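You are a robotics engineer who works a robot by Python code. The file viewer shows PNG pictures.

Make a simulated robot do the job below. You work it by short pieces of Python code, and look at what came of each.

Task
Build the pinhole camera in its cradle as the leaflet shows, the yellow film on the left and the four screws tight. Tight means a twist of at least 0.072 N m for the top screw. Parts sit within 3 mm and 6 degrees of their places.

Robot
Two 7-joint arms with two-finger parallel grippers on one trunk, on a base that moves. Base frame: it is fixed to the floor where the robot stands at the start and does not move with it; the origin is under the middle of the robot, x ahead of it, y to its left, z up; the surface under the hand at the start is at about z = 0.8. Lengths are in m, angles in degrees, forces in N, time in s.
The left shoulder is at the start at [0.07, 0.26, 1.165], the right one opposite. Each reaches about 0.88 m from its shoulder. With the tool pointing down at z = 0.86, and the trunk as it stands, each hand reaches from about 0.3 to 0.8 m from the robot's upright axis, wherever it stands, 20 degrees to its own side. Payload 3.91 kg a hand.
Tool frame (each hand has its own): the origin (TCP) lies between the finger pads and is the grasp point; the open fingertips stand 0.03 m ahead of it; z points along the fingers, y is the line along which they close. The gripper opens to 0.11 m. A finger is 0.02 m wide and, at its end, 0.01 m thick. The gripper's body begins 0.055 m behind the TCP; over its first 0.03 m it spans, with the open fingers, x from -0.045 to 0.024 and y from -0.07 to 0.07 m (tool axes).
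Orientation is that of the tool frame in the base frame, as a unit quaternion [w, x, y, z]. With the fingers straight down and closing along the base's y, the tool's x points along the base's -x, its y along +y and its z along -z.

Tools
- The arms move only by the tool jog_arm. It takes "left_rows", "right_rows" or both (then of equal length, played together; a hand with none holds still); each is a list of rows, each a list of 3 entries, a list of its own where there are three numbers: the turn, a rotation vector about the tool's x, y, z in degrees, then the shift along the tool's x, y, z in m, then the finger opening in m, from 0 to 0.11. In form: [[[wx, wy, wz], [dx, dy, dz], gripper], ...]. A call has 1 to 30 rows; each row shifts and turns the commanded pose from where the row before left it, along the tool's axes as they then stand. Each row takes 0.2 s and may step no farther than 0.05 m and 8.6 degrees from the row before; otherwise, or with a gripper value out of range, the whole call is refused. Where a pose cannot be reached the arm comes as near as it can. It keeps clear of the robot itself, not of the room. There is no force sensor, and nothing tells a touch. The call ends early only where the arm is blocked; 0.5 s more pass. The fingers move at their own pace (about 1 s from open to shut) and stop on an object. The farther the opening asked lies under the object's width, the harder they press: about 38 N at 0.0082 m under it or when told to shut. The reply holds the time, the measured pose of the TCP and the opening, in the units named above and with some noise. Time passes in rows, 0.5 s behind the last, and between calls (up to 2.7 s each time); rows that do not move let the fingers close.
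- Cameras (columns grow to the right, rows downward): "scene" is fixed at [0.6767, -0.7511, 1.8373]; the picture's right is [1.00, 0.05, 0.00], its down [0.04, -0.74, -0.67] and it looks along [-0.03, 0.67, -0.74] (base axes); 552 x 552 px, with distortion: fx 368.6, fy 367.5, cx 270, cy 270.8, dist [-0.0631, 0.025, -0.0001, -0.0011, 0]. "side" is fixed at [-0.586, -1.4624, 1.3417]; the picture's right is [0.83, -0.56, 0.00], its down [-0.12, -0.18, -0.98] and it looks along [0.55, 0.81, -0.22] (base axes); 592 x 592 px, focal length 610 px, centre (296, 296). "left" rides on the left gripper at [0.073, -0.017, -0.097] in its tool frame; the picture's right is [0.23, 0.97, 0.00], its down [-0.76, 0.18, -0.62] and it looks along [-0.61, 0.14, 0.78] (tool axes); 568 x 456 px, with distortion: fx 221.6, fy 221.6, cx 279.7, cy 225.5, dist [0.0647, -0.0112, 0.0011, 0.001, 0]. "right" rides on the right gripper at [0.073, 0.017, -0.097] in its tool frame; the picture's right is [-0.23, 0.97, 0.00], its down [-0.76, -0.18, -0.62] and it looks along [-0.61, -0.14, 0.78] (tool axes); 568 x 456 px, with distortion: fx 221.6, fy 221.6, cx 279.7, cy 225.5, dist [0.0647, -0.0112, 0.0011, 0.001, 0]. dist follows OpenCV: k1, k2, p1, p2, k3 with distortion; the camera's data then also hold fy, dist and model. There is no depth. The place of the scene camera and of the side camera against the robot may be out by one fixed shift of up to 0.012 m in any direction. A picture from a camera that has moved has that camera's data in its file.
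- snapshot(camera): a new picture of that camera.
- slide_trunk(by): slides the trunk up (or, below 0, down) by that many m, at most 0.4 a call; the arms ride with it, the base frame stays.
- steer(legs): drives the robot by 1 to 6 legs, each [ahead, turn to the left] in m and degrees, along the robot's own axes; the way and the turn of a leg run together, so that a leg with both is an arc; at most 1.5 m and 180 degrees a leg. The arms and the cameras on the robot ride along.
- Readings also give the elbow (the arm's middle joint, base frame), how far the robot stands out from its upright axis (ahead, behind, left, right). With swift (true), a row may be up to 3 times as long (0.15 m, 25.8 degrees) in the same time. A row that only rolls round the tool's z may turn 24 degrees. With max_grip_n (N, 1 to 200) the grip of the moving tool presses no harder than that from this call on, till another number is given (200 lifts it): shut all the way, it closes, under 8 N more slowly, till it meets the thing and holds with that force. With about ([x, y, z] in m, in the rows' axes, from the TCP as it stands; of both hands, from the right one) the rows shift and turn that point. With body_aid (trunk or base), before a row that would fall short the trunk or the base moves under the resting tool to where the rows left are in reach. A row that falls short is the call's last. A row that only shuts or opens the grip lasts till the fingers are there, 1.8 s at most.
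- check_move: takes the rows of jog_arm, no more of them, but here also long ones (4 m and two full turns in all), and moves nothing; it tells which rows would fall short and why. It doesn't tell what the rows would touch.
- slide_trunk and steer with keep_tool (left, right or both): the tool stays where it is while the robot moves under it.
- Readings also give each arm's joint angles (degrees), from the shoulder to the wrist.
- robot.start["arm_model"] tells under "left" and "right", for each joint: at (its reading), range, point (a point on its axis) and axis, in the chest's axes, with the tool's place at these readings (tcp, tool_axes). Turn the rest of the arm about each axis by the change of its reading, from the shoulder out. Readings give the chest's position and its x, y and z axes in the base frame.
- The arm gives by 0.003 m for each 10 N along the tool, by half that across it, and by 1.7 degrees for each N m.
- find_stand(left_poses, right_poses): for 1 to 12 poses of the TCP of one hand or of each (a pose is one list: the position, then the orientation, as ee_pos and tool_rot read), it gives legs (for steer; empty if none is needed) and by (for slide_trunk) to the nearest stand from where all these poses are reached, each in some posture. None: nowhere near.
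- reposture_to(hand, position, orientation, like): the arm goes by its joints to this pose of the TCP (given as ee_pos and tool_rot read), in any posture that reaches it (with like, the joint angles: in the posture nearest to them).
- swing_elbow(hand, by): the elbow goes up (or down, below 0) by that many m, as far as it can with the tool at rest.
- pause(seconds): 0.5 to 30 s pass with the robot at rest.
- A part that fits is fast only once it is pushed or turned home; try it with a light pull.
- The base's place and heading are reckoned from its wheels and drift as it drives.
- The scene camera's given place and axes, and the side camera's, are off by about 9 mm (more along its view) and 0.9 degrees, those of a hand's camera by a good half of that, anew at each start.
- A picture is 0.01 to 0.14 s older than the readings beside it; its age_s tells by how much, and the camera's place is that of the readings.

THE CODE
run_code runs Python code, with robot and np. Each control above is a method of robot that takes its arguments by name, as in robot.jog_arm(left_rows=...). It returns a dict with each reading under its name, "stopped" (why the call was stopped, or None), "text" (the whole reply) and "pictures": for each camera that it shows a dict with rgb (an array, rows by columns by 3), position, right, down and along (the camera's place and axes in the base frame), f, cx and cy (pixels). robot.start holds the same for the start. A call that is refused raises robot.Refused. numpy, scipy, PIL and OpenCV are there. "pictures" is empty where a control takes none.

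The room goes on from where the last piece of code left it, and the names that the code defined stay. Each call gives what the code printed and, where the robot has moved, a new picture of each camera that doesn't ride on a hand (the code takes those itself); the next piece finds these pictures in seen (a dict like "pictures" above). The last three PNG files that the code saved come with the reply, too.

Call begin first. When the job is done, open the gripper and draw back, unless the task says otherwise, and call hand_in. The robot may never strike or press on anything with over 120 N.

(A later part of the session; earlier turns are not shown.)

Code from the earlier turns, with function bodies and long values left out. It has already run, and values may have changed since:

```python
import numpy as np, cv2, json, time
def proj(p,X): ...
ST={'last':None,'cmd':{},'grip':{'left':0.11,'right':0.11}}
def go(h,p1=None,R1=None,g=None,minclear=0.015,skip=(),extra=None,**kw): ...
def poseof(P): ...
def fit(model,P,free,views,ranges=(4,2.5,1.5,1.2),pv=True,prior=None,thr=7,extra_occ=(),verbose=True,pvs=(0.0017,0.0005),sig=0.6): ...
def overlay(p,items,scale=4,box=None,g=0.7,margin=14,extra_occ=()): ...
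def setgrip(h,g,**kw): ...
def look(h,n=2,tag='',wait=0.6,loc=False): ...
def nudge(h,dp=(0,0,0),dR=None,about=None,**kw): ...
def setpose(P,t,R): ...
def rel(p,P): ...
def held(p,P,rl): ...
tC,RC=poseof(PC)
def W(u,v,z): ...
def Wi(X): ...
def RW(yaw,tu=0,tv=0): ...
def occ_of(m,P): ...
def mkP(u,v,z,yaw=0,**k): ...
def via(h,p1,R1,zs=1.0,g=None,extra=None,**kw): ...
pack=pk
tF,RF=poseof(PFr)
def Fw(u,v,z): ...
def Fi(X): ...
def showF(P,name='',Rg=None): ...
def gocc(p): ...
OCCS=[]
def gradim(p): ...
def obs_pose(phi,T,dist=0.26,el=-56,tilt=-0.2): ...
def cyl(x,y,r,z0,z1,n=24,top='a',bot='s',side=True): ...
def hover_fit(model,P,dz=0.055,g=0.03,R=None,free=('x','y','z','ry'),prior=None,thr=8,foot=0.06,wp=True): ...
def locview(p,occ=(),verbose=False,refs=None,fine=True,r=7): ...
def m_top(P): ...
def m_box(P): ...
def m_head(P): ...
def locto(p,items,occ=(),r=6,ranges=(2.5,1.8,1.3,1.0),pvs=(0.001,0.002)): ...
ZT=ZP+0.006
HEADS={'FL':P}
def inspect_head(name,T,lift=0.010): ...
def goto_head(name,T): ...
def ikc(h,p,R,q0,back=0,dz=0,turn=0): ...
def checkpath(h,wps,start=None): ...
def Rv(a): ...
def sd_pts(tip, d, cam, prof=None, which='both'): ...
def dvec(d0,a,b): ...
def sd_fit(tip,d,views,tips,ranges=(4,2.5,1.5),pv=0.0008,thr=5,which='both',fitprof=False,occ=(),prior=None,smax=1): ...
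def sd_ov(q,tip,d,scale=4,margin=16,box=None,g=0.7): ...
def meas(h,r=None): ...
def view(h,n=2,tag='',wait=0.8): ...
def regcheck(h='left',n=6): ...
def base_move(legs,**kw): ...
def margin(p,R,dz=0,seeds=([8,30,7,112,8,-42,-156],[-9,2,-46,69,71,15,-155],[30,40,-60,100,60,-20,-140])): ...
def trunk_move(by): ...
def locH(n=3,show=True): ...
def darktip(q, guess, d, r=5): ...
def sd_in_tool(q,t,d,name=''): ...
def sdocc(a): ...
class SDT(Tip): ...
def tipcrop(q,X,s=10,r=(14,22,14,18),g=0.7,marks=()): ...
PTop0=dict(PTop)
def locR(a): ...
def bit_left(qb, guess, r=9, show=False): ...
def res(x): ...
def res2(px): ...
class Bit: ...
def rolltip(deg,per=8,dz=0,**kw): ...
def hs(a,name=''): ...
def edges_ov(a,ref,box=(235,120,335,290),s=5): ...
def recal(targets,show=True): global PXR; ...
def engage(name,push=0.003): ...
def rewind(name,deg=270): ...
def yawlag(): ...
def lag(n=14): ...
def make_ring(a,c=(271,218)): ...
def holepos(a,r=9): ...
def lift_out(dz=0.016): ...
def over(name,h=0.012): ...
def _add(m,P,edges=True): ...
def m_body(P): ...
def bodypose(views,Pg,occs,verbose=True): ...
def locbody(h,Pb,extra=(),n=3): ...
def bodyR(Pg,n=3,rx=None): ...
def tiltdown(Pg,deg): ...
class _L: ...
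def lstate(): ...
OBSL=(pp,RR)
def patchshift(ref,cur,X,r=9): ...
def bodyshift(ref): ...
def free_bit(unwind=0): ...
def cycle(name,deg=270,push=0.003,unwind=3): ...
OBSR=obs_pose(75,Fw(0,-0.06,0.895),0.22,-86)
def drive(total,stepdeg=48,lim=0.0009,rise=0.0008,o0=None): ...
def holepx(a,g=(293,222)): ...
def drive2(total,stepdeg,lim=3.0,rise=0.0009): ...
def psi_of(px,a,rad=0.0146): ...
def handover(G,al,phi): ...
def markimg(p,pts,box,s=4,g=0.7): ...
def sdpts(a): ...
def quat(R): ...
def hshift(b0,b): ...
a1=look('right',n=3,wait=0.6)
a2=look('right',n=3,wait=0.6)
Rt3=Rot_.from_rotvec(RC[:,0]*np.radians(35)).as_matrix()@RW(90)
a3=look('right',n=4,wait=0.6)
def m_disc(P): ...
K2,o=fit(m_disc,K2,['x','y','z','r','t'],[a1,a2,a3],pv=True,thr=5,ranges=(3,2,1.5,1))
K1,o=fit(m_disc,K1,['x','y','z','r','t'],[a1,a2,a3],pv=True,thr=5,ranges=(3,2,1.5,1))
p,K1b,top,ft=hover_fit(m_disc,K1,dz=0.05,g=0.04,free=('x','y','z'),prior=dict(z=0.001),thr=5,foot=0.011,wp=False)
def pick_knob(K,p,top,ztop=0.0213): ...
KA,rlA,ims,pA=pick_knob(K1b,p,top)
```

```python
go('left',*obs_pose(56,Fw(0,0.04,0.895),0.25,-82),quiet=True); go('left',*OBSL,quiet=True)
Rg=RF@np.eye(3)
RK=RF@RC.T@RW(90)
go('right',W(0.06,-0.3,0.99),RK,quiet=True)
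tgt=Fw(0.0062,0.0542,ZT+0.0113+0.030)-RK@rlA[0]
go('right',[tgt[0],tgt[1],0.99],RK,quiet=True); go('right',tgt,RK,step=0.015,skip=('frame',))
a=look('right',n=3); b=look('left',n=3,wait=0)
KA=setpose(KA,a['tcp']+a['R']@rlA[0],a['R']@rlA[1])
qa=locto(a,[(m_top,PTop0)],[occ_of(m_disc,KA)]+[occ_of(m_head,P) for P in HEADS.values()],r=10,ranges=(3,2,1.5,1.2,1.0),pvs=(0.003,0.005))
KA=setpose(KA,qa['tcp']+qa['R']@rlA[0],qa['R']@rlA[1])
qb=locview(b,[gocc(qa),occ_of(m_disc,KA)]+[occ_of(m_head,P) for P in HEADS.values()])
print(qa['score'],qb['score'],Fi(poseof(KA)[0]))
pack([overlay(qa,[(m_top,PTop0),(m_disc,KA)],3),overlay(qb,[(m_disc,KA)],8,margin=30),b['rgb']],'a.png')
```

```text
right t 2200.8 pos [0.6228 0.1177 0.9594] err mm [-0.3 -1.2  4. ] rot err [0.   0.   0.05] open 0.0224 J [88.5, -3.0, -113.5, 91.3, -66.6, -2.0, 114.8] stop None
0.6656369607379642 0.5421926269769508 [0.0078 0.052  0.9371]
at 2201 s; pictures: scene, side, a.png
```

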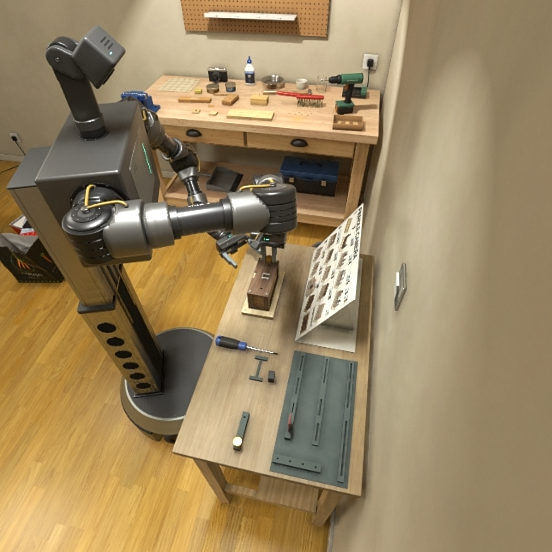

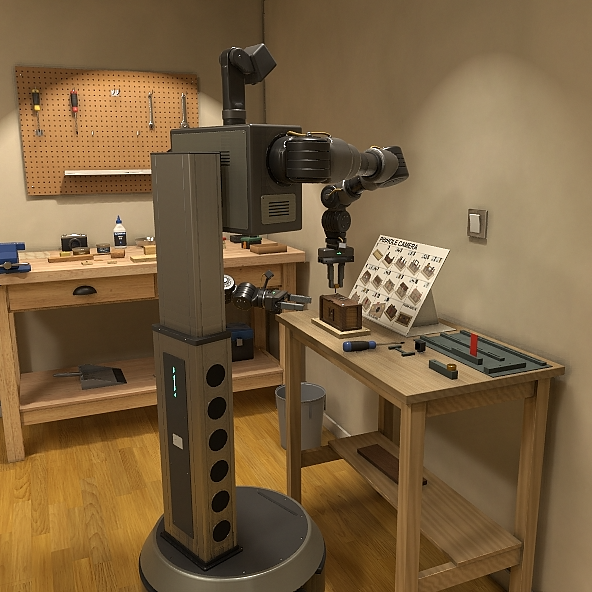

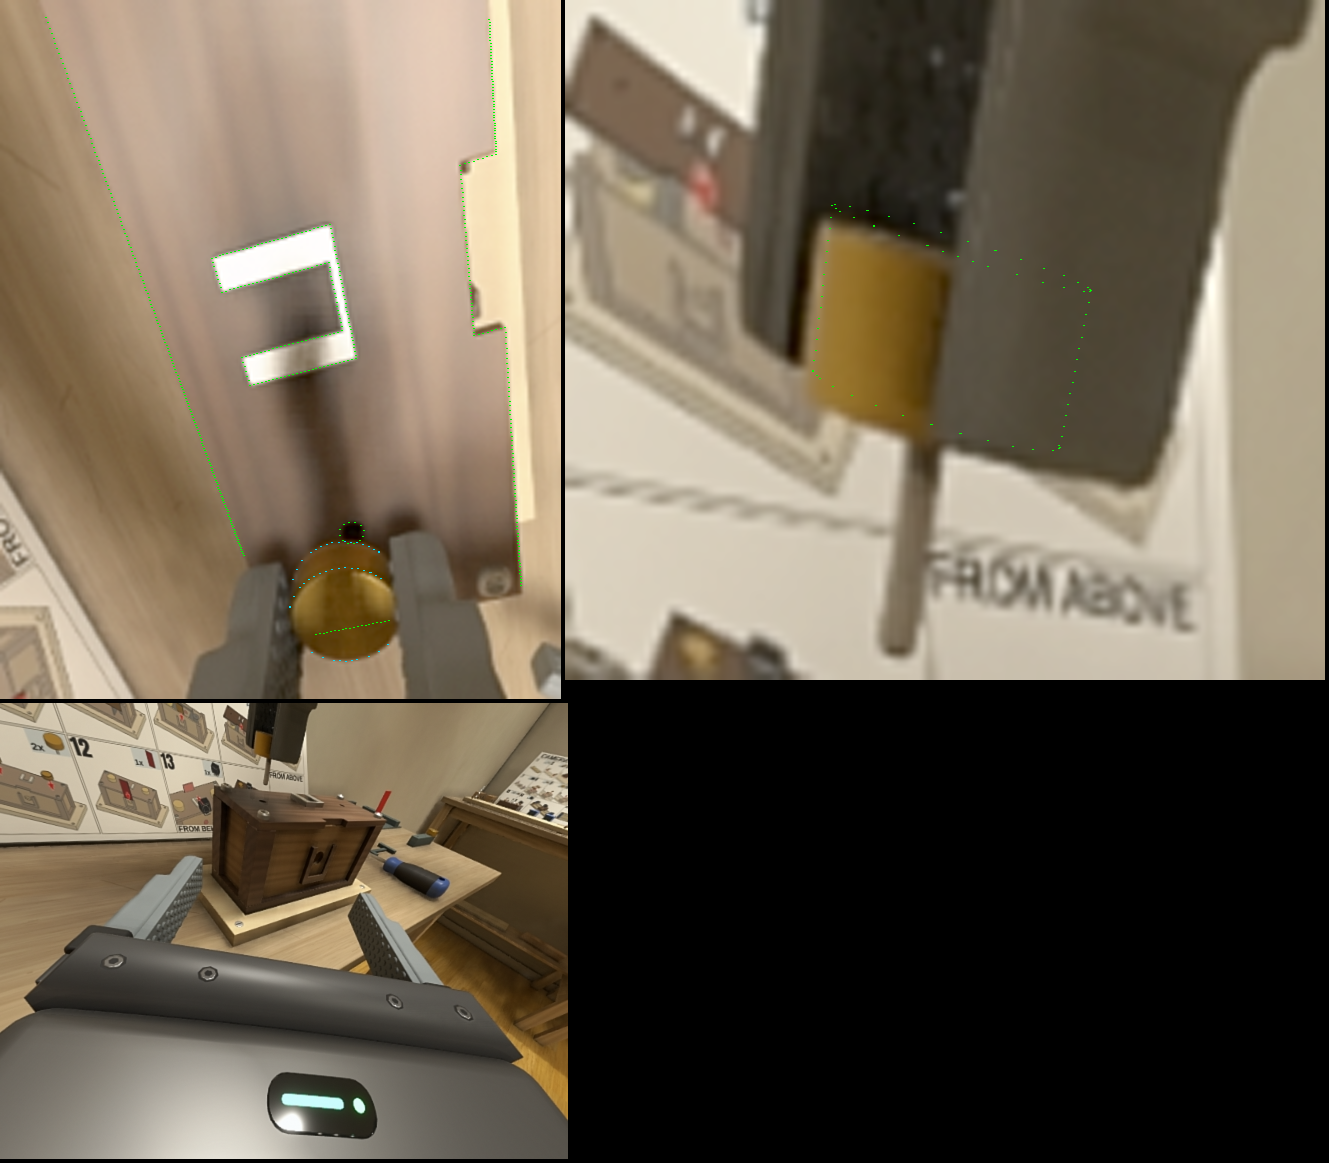

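```python
def m_knob(P):
    E,B_=cyl(0,0,P['r'],-P['t'],0,n=28)
    e,b_=cyl(0,0,P['rp'],-P['t']-P['Lp'],-P['t'],n=12,top='s')
    return E+e,B_+b_
KA['rp']=0.0019; KA['Lp']=0.018
heads=[occ_of(m_head,P) for P in HEADS.values()]
class Knob:
    def __init__(s,P,rl): s.P=P; s.rl=rl; s.offs=[]; s.extra=[]; s.d=np.zeros(3)
    def tip(s,P): t,R=poseof(P); return t+R@[0,0,-P['t']-P['Lp']]
    def cmdtip(s):
        p,R=ST['cmd']['right']; return Fi(p+R@(s.rl[0]+s.rl[1]@[0,0,-s.P['t']-s.P['Lp']]))
    def meas(s,free=('x','y','z'),n=3,show=True,ranges=(3,2,1.5,1)):
        a=look('right',n=n,wait=0.5); b=look('left',n=n,wait=0)
        P=setpose(s.P,a['tcp']+a['R']@s.rl[0],a['R']@s.rl[1])
        qa=locto(a,[(m_top,PTop0)],[occ_of(m_disc,P)]+heads+s.extra,r=10,ranges=(3,2,1.5,1.2,1.0),pvs=(0.003,0.004))
        P=setpose(s.P,qa['tcp']+qa['R']@s.rl[0]+s.d,qa['R']@s.rl[1])
        qb=locview(b,[gocc(qa),occ_of(m_knob,P)]+heads+s.extra)
        P0=dict(P)
        P,_=fit(m_knob,P,list(free),[qa,qb],pv=False,extra_occ=[gocc(qa),occ_of(m_top,PTop0)]+heads+s.extra,thr=5,ranges=ranges,prior=dict(x=0.002,y=0.002,z=0.002,rx=1.0,ry=1.0),verbose=len(free)>3)
        s.d=s.d+poseof(P)[0]-poseof(P0)[0]
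        s.P=P; s.qa,s.qb=qa,qb; s.e=Fi(s.tip(P)); s.top=Fi(poseof(P)[0]); s.off=s.e-s.cmdtip(); s.offs.append(s.off)
        if show: print(' pin tip',(s.e*1000).round(2),'top',(s.top*1000).round(2),'vis-cmd',(s.off*1000).round(2),'d',(RF.T@s.d*1000).round(2),'scores %.2f %.2f'%(qa['score'],qb['score']))
    def to(s,goal,k=2,step=0.004):
        off=np.mean(s.offs[-k:],0); nudge('right',RF@(np.array(goal)-off-s.cmdtip()),step=step)
    def pics(s): return [overlay(s.qa,[(m_top,PTop0),(m_knob,s.P)],3),overlay(s.qb,[(m_knob,s.P),(m_top,PTop0)],6,box=tuple(int(x) for x in np.r_[proj(s.qb,s.tip(s.P))+[-50,-60],proj(s.qb,s.tip(s.P))+[50,35]]))]
KN=Knob(KA,rlA); KN.meas(free=('x','y','z','rp','Lp'),ranges=(4,3,2,1.5,1))
KN.to([0.0062,0.0542,ZT+0.004],k=1); KN.meas(free=('x','y','z','rp','Lp','rx','ry'))
pack(KN.pics(),'a.png')
```

```text
fit n [26, 59] med px 0.272
  x=624.25(0.17)  y=117.68(0.16)  z=935.78(0.16)  rp=1.85(0.10)  Lp=18.06(0.29)
 pin tip [  7.5   52.96 906.44] top [  7.46  52.93 935.78] vis-cmd [ 1.32 -1.32 -0.11] d [-0.24  0.88 -1.35] scores 0.67 0.54
fit n [26, 58] med px 0.151
  x=623.80(0.21)  y=119.33(0.15)  z=929.37(0.16)  rp=1.85(0.10)  Lp=18.47(0.31)  rx=-0.95(0.55)  ry=0.35(0.71)
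 pin tip [  6.55  53.98 899.62] top [  6.72  54.47 929.37] vis-cmd [ 1.66 -1.54  1.34] d [ 0.08  1.27 -1.5 ] scores 0.67 0.54
at 2203 s; pictures: scene, side, a.png
```

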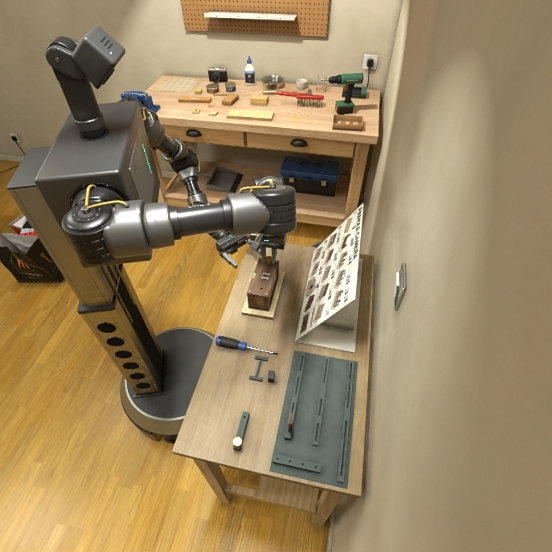

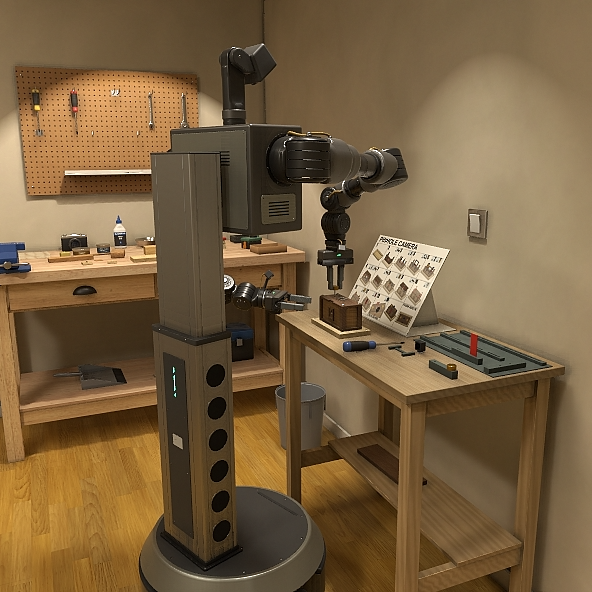

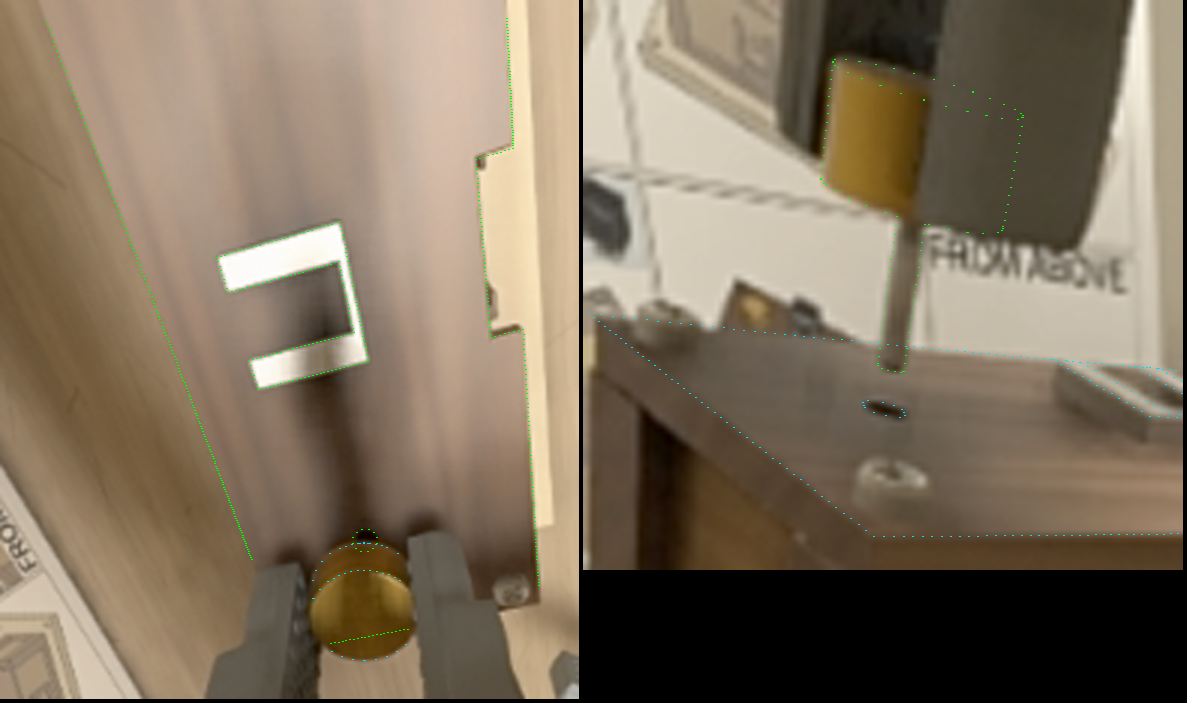

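```python
def sink(KN,guv,zs,pmax=0.0016):
    KN.meas(); KN.to([guv[0],guv[1],KN.e[2]-0.001],k=2); KN.meas()
    off0=np.mean(KN.offs[-3:],0); tilt0=KN.top[:2]-KN.e[:2]
    for z in zs:
        c=KN.cmdtip(); lat=np.array(guv)-KN.e[:2]; lat=lat*(np.linalg.norm(lat)>0.0005)*0.7
        nudge('right',RF@np.r_[lat,z-off0[2]-c[2]],step=0.002); KN.meas(); pr=KN.off[2]-off0[2]
        print('   goal z %.1f press %.2f'%(z*1000,pr*1000))
        if pr>pmax: return 'blocked'
    return 'done'
zend=ZT-KN.P['Lp']
r=sink(KN,[0.0060,0.0546],[ZT+0.001,ZT-0.002,ZT-0.006,ZT-0.009,ZT-0.0115,ZT-0.014,zend+0.001]); print(r)
pack(KN.pics(),'a.png')
```

```text
pin tip [  6.36  54.29 899.72] top [  6.27  54.18 929.46] vis-cmd [ 1.48 -1.23  1.44] d [-0.25  0.94 -1.37] scores 0.67 0.54
 pin tip [  6.39  54.56 898.24] top [  6.35  54.47 927.99] vis-cmd [ 1.96 -1.42  0.91] d [-0.28  1.02 -1.55] scores 0.67 0.54
 pin tip [  5.49  54.5  896.67] top [  5.42  54.39 926.42] vis-cmd [ 1.06 -1.48  2.32] d [-0.24  0.87 -1.23] scores 0.68 0.54
   goal z 895.6 press 1.08
 pin tip [  5.66  54.76 893.19] top [  5.59  54.64 922.93] vis-cmd [ 0.87 -1.29  1.83] d [-0.21  0.83 -1.16] scores 0.72 0.53
   goal z 892.6 press 0.60
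 pin tip [  6.28  55.4  888.53] top [  6.24  55.29 918.27] vis-cmd [ 1.5  -0.65  1.17] d [-0.15  0.99 -1.32] scores 0.74 0.52
   goal z 888.6 press -0.06
 pin tip [  5.79  54.69 886.16] top [  5.72  54.56 915.91] vis-cmd [ 1.2  -0.8   1.81] d [ 0.14  1.12 -0.97] scores 0.76 0.51
   goal z 885.6 press 0.58
 pin tip [  6.28  54.11 883.57] top [  6.23  53.97 913.31] vis-cmd [ 1.69 -1.38  1.71] d [ 0.18  1.12 -0.96] scores 0.77 0.51
   goal z 883.1 press 0.48
 pin tip [  6.57  54.45 881.67] top [  6.54  54.32 911.42] vis-cmd [ 2.18 -1.38  2.32] d [ 0.17  1.12 -0.97] scores 0.78 0.51
   goal z 880.6 press 1.09
 pin tip [  6.75  54.65 877.9 ] top [  6.71  54.56 907.65] vis-cmd [ 2.76 -1.28  2.02] d [ 0.2   0.95 -0.74] scores 0.81 0.51
   goal z 877.1 press 0.79
done
at 2213 s; pictures: scene, side, a.png
```

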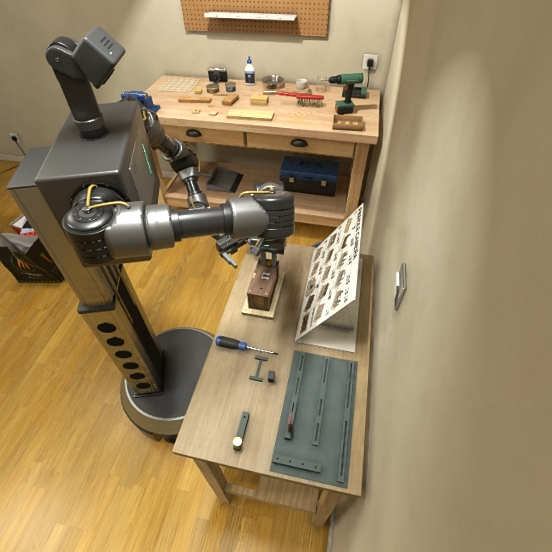

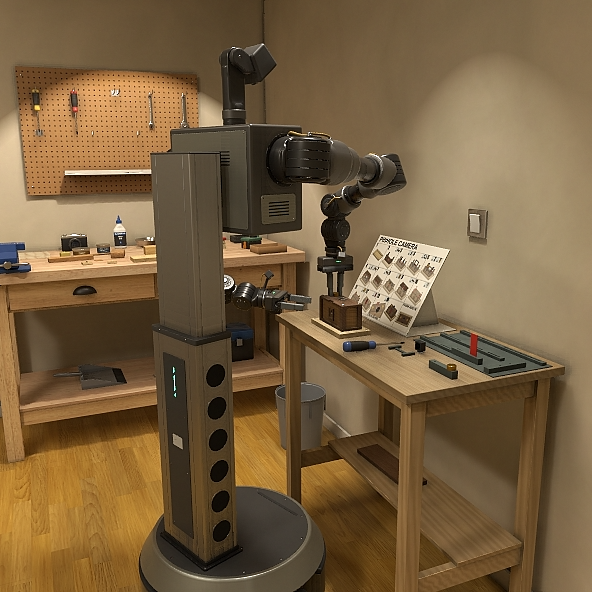

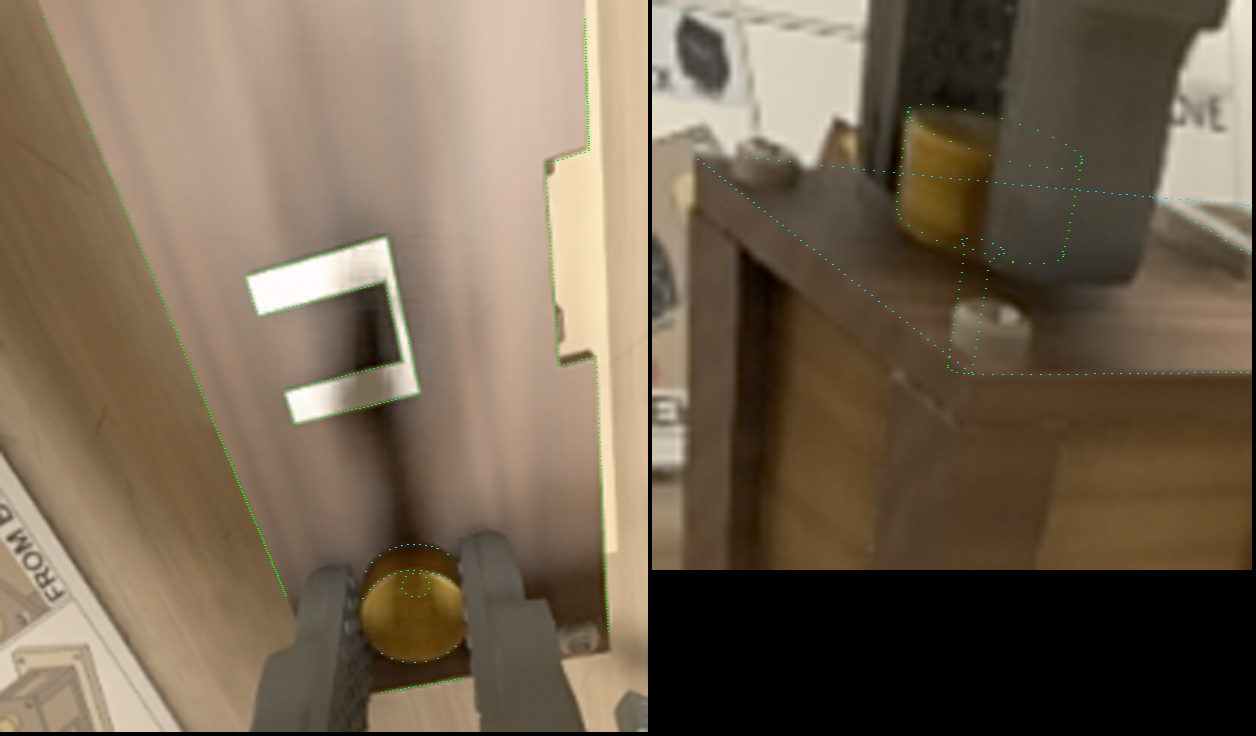

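```python
def seat_knob(KN):
    for k in range(3):
        z0=KN.top[2]; nudge('right',(0,0,-0.0015),step=0.0015); KN.meas()
        if z0-KN.top[2]<0.0005 and k>0: break
    nudge('right',(0,0,0.001),step=0.001)
    setgrip('right',0.028,max_grip_n=10); setgrip('right',0.034,max_grip_n=25)
    nudge('right',(0,0,0.016),step=0.004); nudge('right',(0,0,0.025),step=0.02)
    a=look('right',n=3,wait=0.5); b=look('left',n=3,wait=0); P=KN.P
    qa=locto(a,[(m_top,PTop0)],[occ_of(m_disc,P)]+heads+KN.extra,r=10,ranges=(3,2,1.5,1.2,1.0),pvs=(0.003,0.004))
    qb=locview(b,[gocc(qa),occ_of(m_disc,P)]+heads+KN.extra)
    P,_=fit(m_disc,P,['x','y','z','rx','ry'],[qa,qb],pv=False,extra_occ=[gocc(qa)]+heads+KN.extra,thr=5,ranges=(3,2,1.5,1)); showF(P)
    return P,[overlay(qa,[(m_disc,P)],6,margin=25),overlay(qb,[(m_disc,P)],10,margin=20)]
KLeft,ims=seat_knob(KN); pack(ims,'a.png')
```

```text
pin tip [  6.25  54.85 877.65] top [  6.06  54.71 907.39] vis-cmd [ 2.26 -1.09  3.27] d [ 0.22  0.96 -0.7 ] scores 0.82 0.51
 pin tip [  6.08  55.19 877.5 ] top [  5.89  55.06 907.24] vis-cmd [ 2.09 -0.75  4.62] d [ 0.19  1.01 -0.77] scores 0.82 0.52
fit n [46, 56] med px 0.234
  x=622.79(0.13)  y=120.01(0.13)  z=907.03(0.10)  rx=-1.25(0.67)  ry=-0.17(0.58)
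 F u,v,z mm [  5.61  54.96 907.03] rot [-1.25 -0.17  0.43]
at 2220 s; pictures: scene, side, a.png
```

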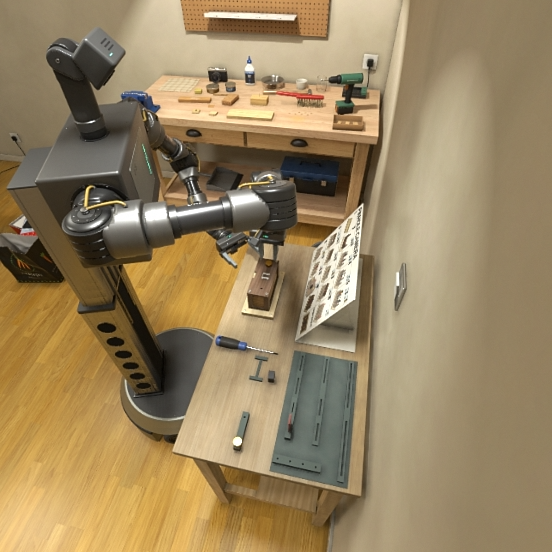

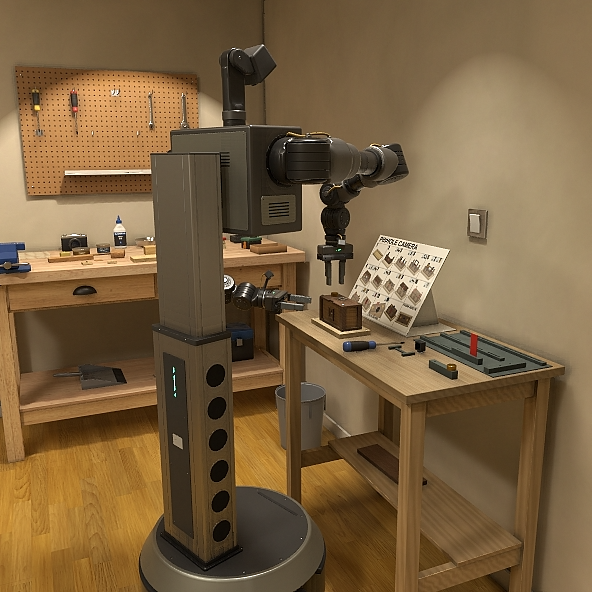

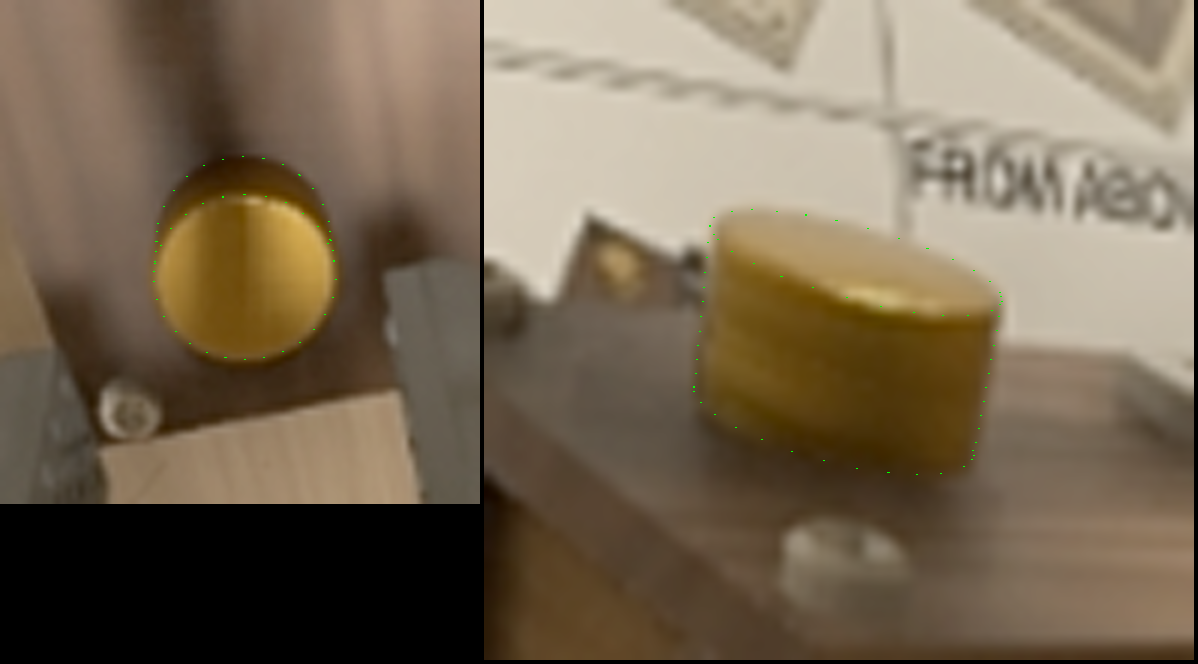

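```python
HB=mkP(0.0495,-0.4835,0.818,W=0.018,L=0.094,h=0.020)
HB,_=fit(m_box,HB,['x','y','z','W','L','h','yaw'],[a1,a2,a3],pv=True,thr=5,ranges=(4,3,2,1.5,1),extra_occ=[occ_of(m_disc,K1),occ_of(m_disc,K2)])
K2n,_=fit(m_disc,K2,['x','y','z','t'],[a3],pv=False,thr=5,ranges=(3,2,1.5,1),prior=dict(x=0.001,y=0.0001))
HBn,_=fit(m_box,HB,['x','z','h'],[a3],pv=False,thr=5,ranges=(3,2,1.5,1),extra_occ=[occ_of(m_disc,K1),occ_of(m_disc,K2)],prior=dict(x=0.001))
pack([overlay(a3,[(m_box,HBn),(m_disc,K2n)],12,margin=8),overlay(a2,[(m_box,HB),(m_disc,K2)],6,margin=8)],'a.png')
```

```text
fit n [142, 149, 89] med px 0.097
  x=571.19(0.39)  y=-415.03(0.54)  z=816.59(0.74)  W=18.24(0.11)  L=96.38(0.62)  h=21.70(0.32)  yaw=-9.98(0.12)
fit n [50] med px 0.125
  x=563.35(0.18)  y=-452.63(0.10)  z=831.65(0.21)  t=11.38(0.33)
fit n [89] med px 0.093
  x=571.26(0.11)  z=816.71(0.24)  h=21.76(0.33)
at 2220 s; pictures: a.png
```

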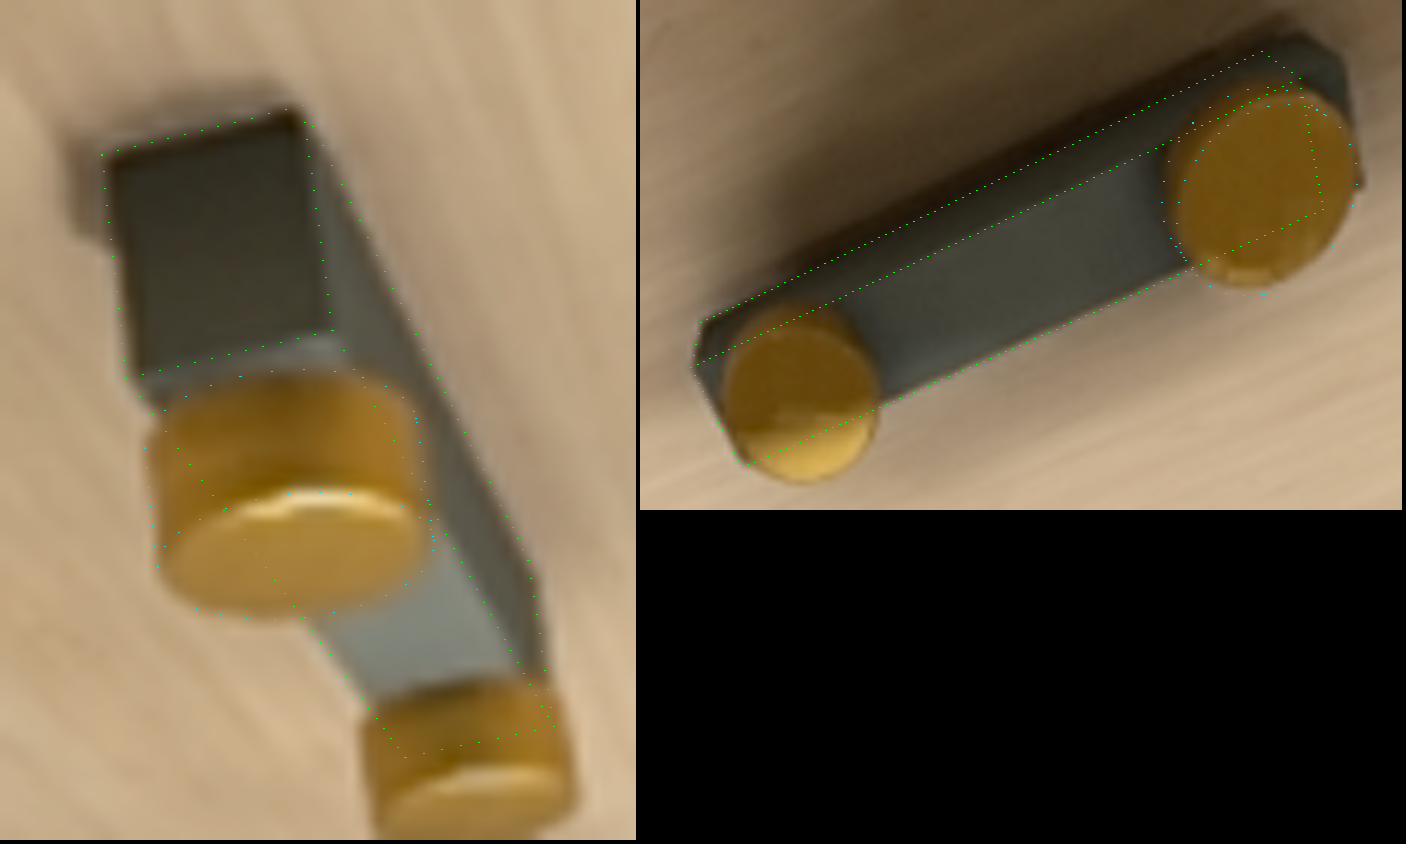

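```python
go('right',ST['cmd']['right'][0]*[1,1,0]+[0,0,1.0],quiet=True,minclear=-1)
go('right',W(0.06,-0.3,0.99),RW(90),g=0.04,quiet=True)
for w in (obs_pose(56,Fw(0,0.04,0.895),0.26,-86),obs_pose(70,Fw(0,-0.03,0.895),0.25,-86),OBSR): go('left',*w,quiet=True)
p,K2b,top,ft=hover_fit(m_disc,K2,dz=0.05,g=0.04,free=('x','y','z'),prior=dict(z=0.001),thr=5,foot=0.011,wp=False)
KB,rlB,ims,pB=pick_knob(K2b,p,top,ztop=0.0218)
pack(ims,'a.png')
```

```text
fit n [46] med px 0.39
  x=564.34(0.25)  y=-451.36(0.45)  z=830.91(0.85)
top in tool [-3.509  -0.4517 53.5773] foot [-3.5265 -0.4464 64.5773]
top in tool [-1.3  -0.38 29.42]
top in tool [ 0.63 -1.   21.3 ]
open 0.0223 gripped [ 0.49 -0.23 21.64]
lifted [ 0.78 -0.06 21.15] 0.0223
at 2238 s; pictures: scene, side, a.png
```

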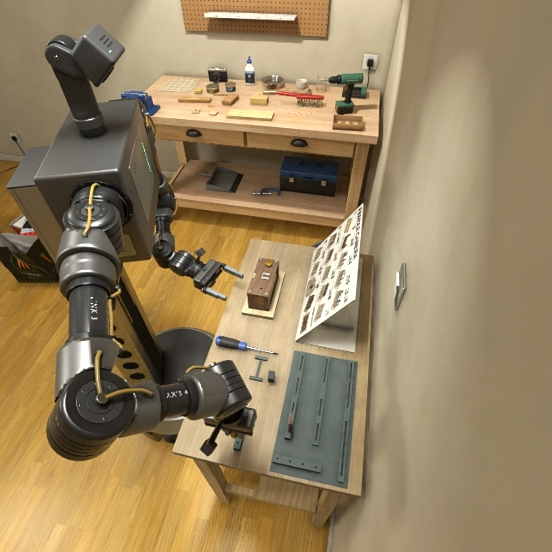

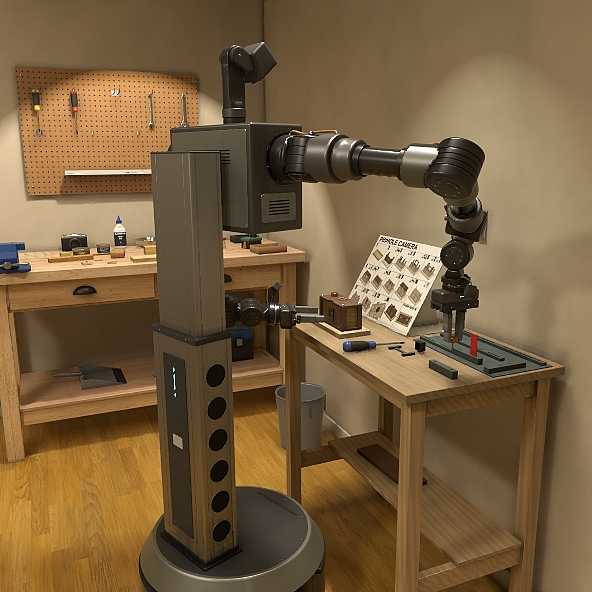

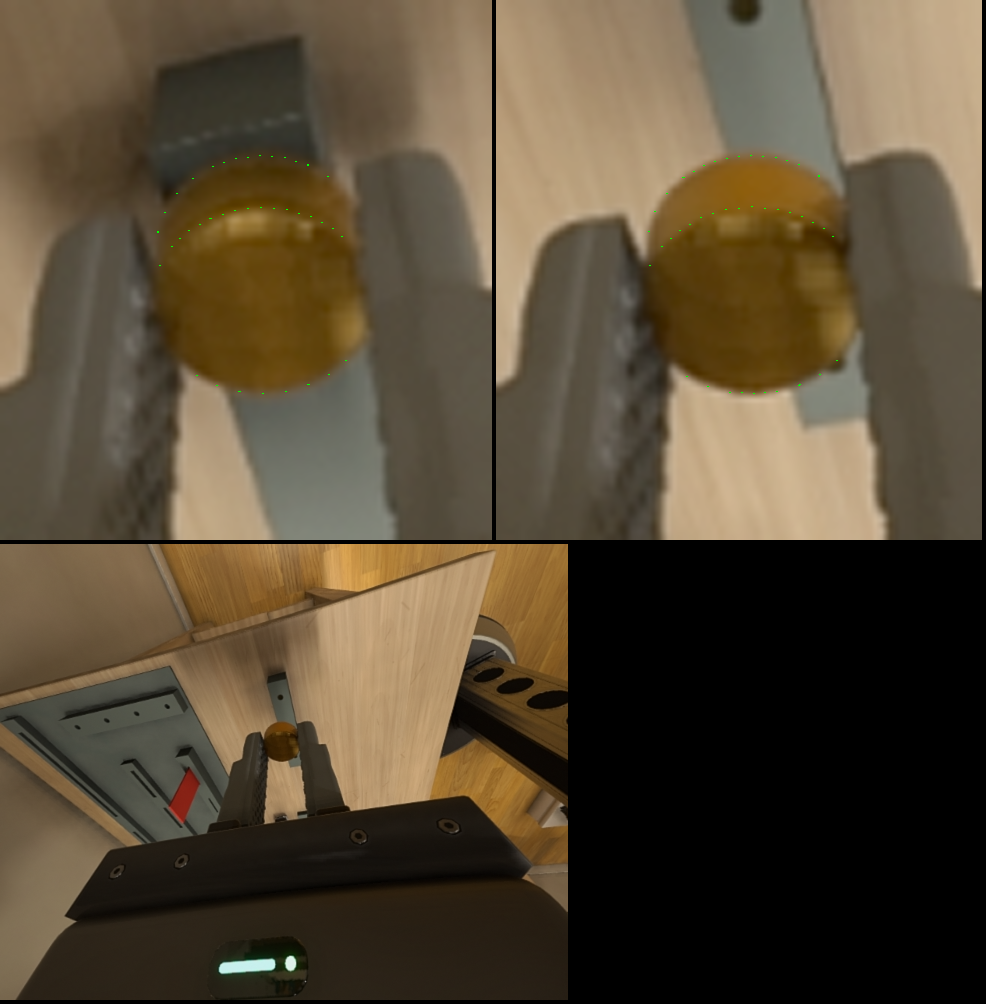

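```python
KB['rp']=0.00185; KB['Lp']=KN.P['Lp']
RK2=RF@RC.T@RW(155)
go('right',W(0.06,-0.45,0.99),RW(90),quiet=True); go('right',W(0.05,-0.25,0.99),RK2,quiet=True)
tgt=Fw(0.0062,-0.0542,ZT+0.0113+0.030)-RK2@rlB[0]-RF@np.array([0.0015,-0.002,0.001])
go('right',[tgt[0],tgt[1],0.99],RK2,quiet=True); go('right',tgt,RK2,step=0.015,skip=('frame',))
KN2=Knob(KB,rlB); KN2.extra=[occ_of(m_disc,KLeft)]; KN2.meas(ranges=(4,3,2,1.5,1))
KN2.to([0.0062,-0.0540,ZT+0.004],k=1); KN2.meas(); KN2.meas(free=('x','y','z','rx','ry'))
pack(KN2.pics(),'a.png')
```

```text
right t 2243.9 pos [0.6023 0.014  0.9614] err mm [ 0.  -1.1  5.4] rot err [ 0.03  0.11 -0.09] open 0.0223 J [87.5, 12.0, -113.2, 111.5, -68.6, -10.8, 53.6] stop None
 pin tip [  6.42 -58.06 908.69] top [  6.5  -58.02 938.49] vis-cmd [ 1.73 -5.82  3.6 ] d [-0.48 -0.48 -0.09] scores 0.58 0.81
 pin tip [  6.07 -53.29 897.57] top [  6.15 -53.35 927.37] vis-cmd [ 1.6  -5.11  2.59] d [ 0.04 -1.51  1.19] scores 0.56 0.80
fit n [26, 56] med px 0.196
  x=604.15(0.25)  y=13.66(0.19)  z=927.56(0.11)  rx=0.19(0.54)  ry=0.78(0.53)
 pin tip [  5.82 -53.34 897.77] top [  6.08 -53.01 927.56] vis-cmd [ 1.35 -5.16  2.79] d [-0.21 -1.23  1.08] scores 0.55 0.80
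at 2246 s; pictures: scene, side, a.png
```

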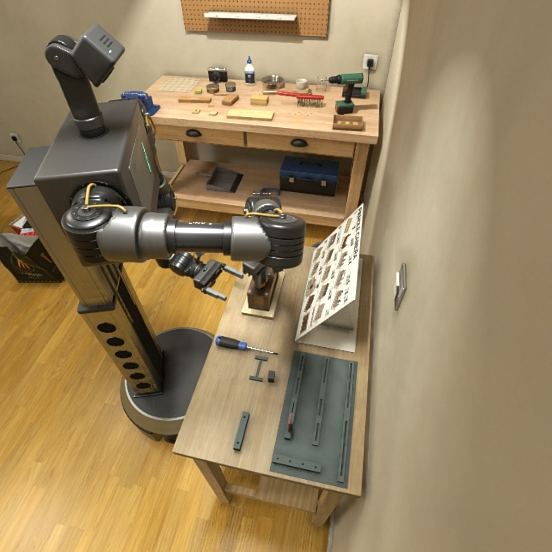

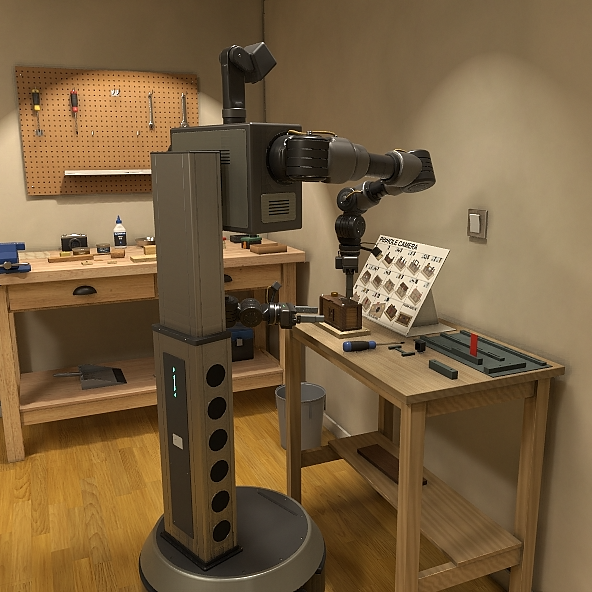

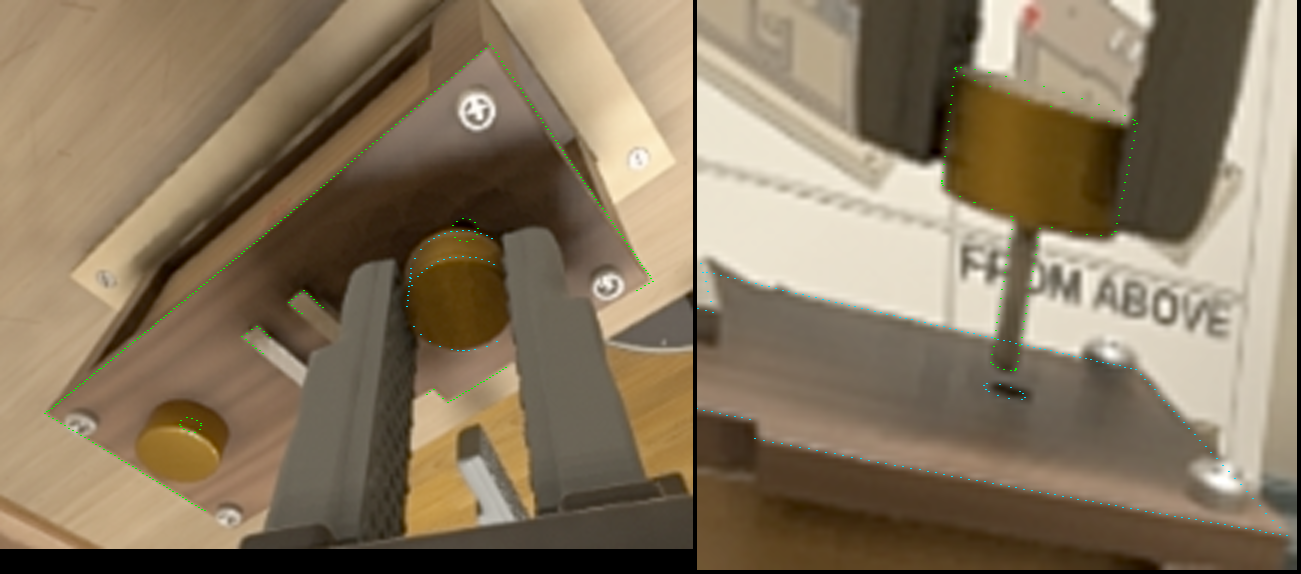

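```python
r=sink(KN2,[0.0060,-0.0538],[ZT+0.0005,ZT-0.002,ZT-0.006,ZT-0.009,ZT-0.0115,ZT-0.014,zend+0.002]); print(r)
ims=KN2.pics()
if r=='done':
    KRight,im2=seat_knob(KN2); ims+=im2
pack(ims,'a.png')
```

```text
pin tip [  6.17 -53.3  897.63] top [  6.25 -53.32 927.43] vis-cmd [ 1.7  -5.12  2.65] d [-0.02 -1.53  1.  ] scores 0.56 0.80
 pin tip [  6.27 -53.26 897.36] top [  6.37 -53.28 927.17] vis-cmd [ 1.8  -4.6   3.46] d [ 0.01 -1.57  1.05] scores 0.56 0.80
 pin tip [  6.5  -54.07 894.78] top [  6.55 -54.04 924.58] vis-cmd [ 2.22 -5.04  2.66] d [-0.25 -0.42 -0.09] scores 0.57 0.80
   goal z 895.1 press -0.30
 pin tip [  5.84 -54.06 892.97] top [  5.91 -54.03 922.77] vis-cmd [ 1.9  -5.22  3.35] d [-0.23 -0.46 -0.05] scores 0.58 0.80
   goal z 892.6 press 0.39
 pin tip [  6.3  -54.08 889.02] top [  6.38 -54.04 918.82] vis-cmd [ 2.37 -5.24  3.4 ] d [-0.07 -0.46 -0.13] scores 0.60 0.80
   goal z 888.6 press 0.43
 pin tip [  6.92 -54.14 885.1 ] top [  6.97 -54.13 914.91] vis-cmd [ 2.99 -5.3   2.49] d [ 0.02 -0.5  -0.05] scores 0.60 0.80
   goal z 885.6 press -0.48
 pin tip [  5.9  -54.02 882.63] top [  6.01 -54.   912.43] vis-cmd [ 2.62 -5.42  2.51] d [-0.   -0.41  0.02] scores 0.61 0.79
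   goal z 883.1 press -0.45
 pin tip [  5.96 -53.65 879.95] top [  6.03 -53.58 909.75] vis-cmd [ 2.67 -5.05  2.33] d [ 0.14  0.   -0.05] scores 0.60 0.79
   goal z 880.6 press -0.64
 pin tip [  5.99 -53.56 877.29] top [  6.08 -53.54 907.09] vis-cmd [ 2.7  -4.95  2.15] d [0.1  0.09 0.  ] scores 0.60 0.80
   goal z 878.1 press -0.82
done
 pin tip [  5.64 -53.42 877.66] top [  5.62 -53.47 907.46] vis-cmd [ 2.35 -4.81  4.02] d [ 0.11  0.21 -0.  ] scores 0.61 0.79
 pin tip [  5.71 -53.43 877.62] top [  5.73 -53.45 907.42] vis-cmd [ 2.42 -4.82  5.48] d [ 0.07  0.2  -0.05] scores 0.61 0.80
fit n [43, 56] med px 0.471
  x=603.83(0.17)  y=12.70(0.14)  z=907.69(0.13)  rx=-1.29(0.77)  ry=0.80(0.82)
 F u,v,z mm [  5.94 -54.02 907.69] rot [-1.61 -0.02 65.32]
at 2263 s; pictures: scene, side, a.png
```

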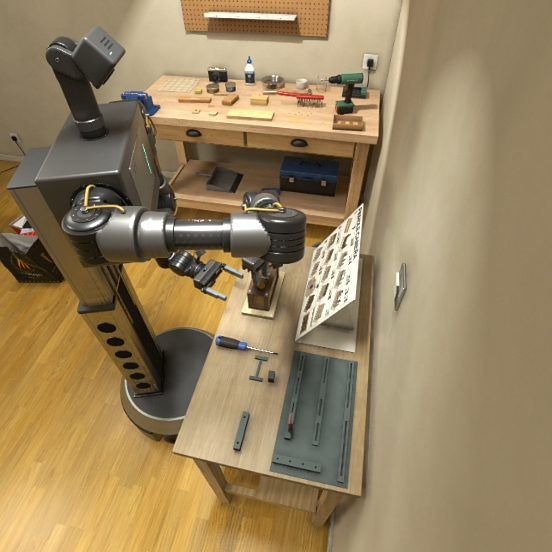

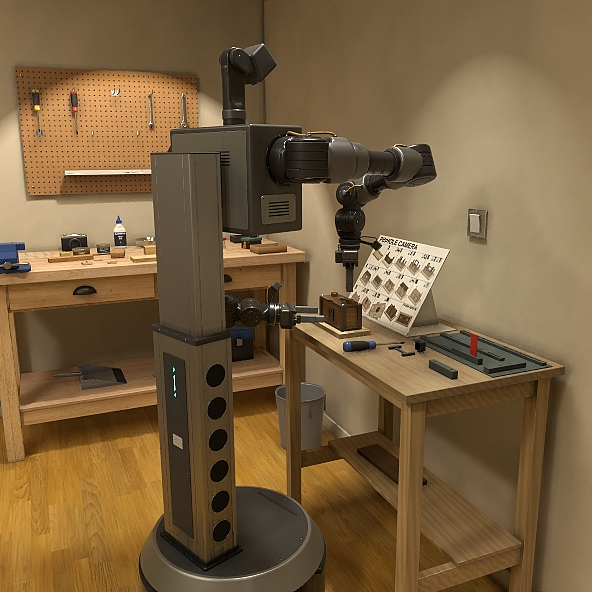

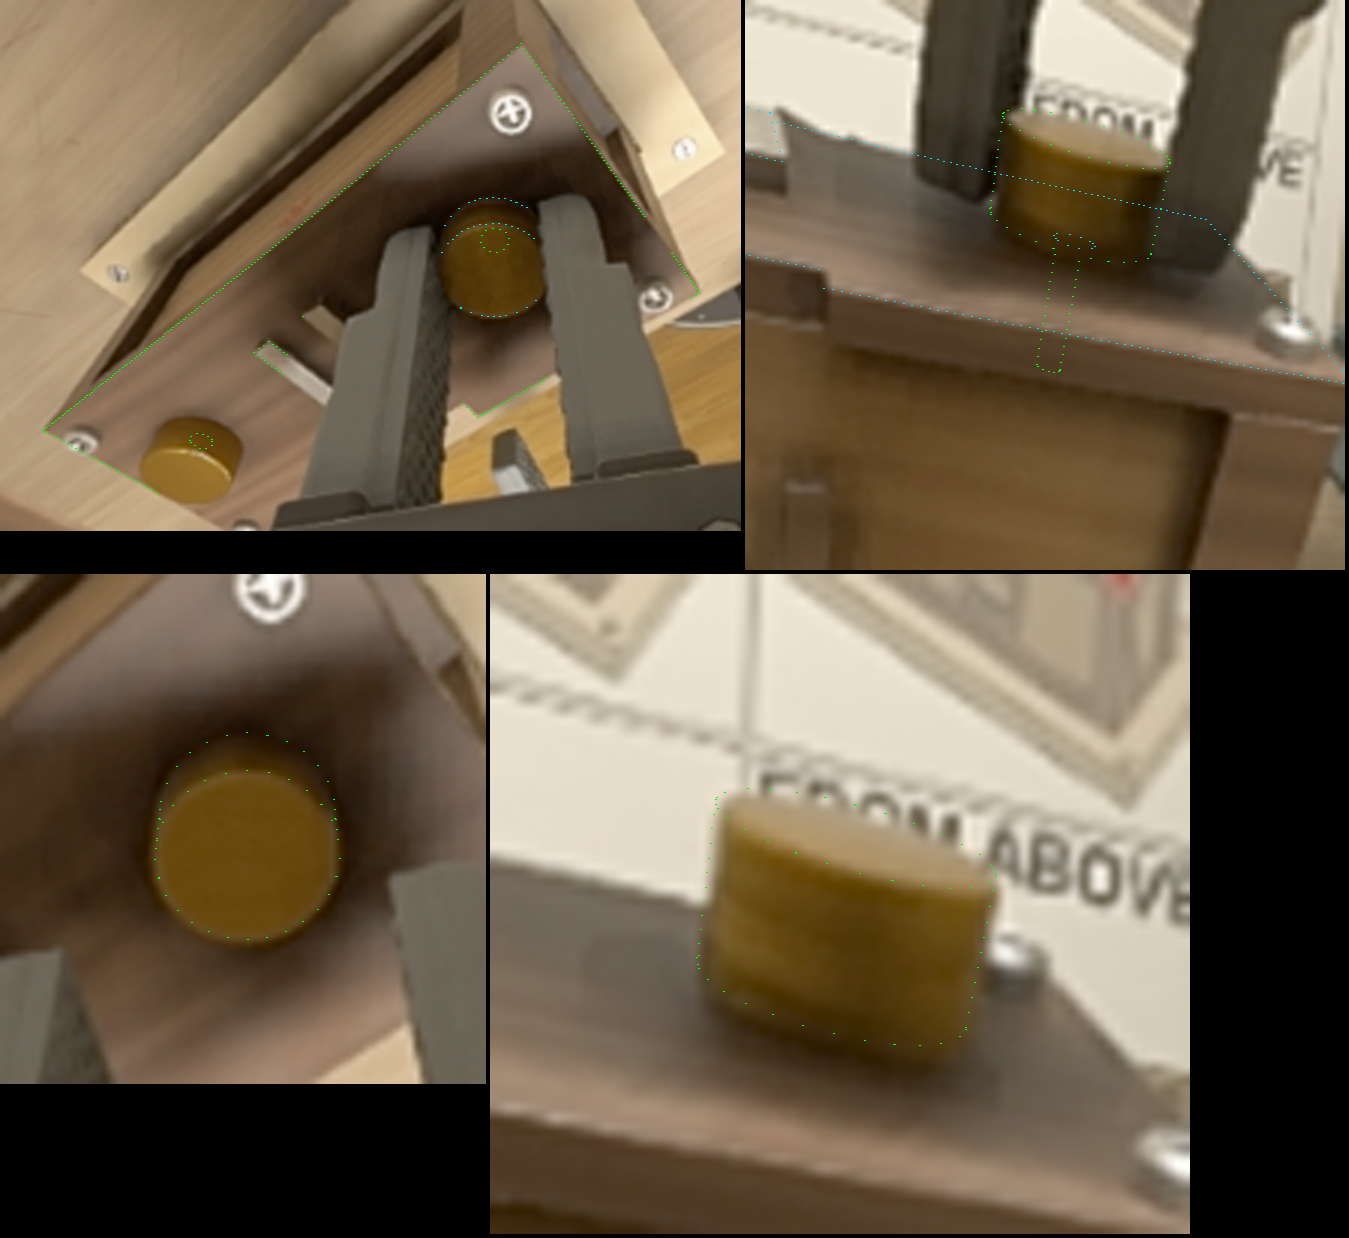

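```python
OCCS.append((m_disc,KLeft)); OCCS.append((m_disc,KRight))
go('right',ST['cmd']['right'][0]*[1,1,0]+[0,0,0.995],quiet=True,minclear=-1)
SH=mkP(0.175,-0.451,0.878,W=0.002,L=0.0265,h=0.06)
go('right',W(0.1,-0.28,0.99),RW(90),g=0.03,quiet=True)
via('right',poseof(SH)[0]+[0,0,0.055],RW(90),0.98,g=0.03,minclear=0.003)
p=look('right',n=3); gradim(p)
pack([overlay(p,[(m_box,SH)],6,margin=25),p['rgb'],overlay(a1,[(m_box,SH)],6,margin=25)],'a.png')
```

```text
at 2270 s; pictures: scene, side, a.png
```

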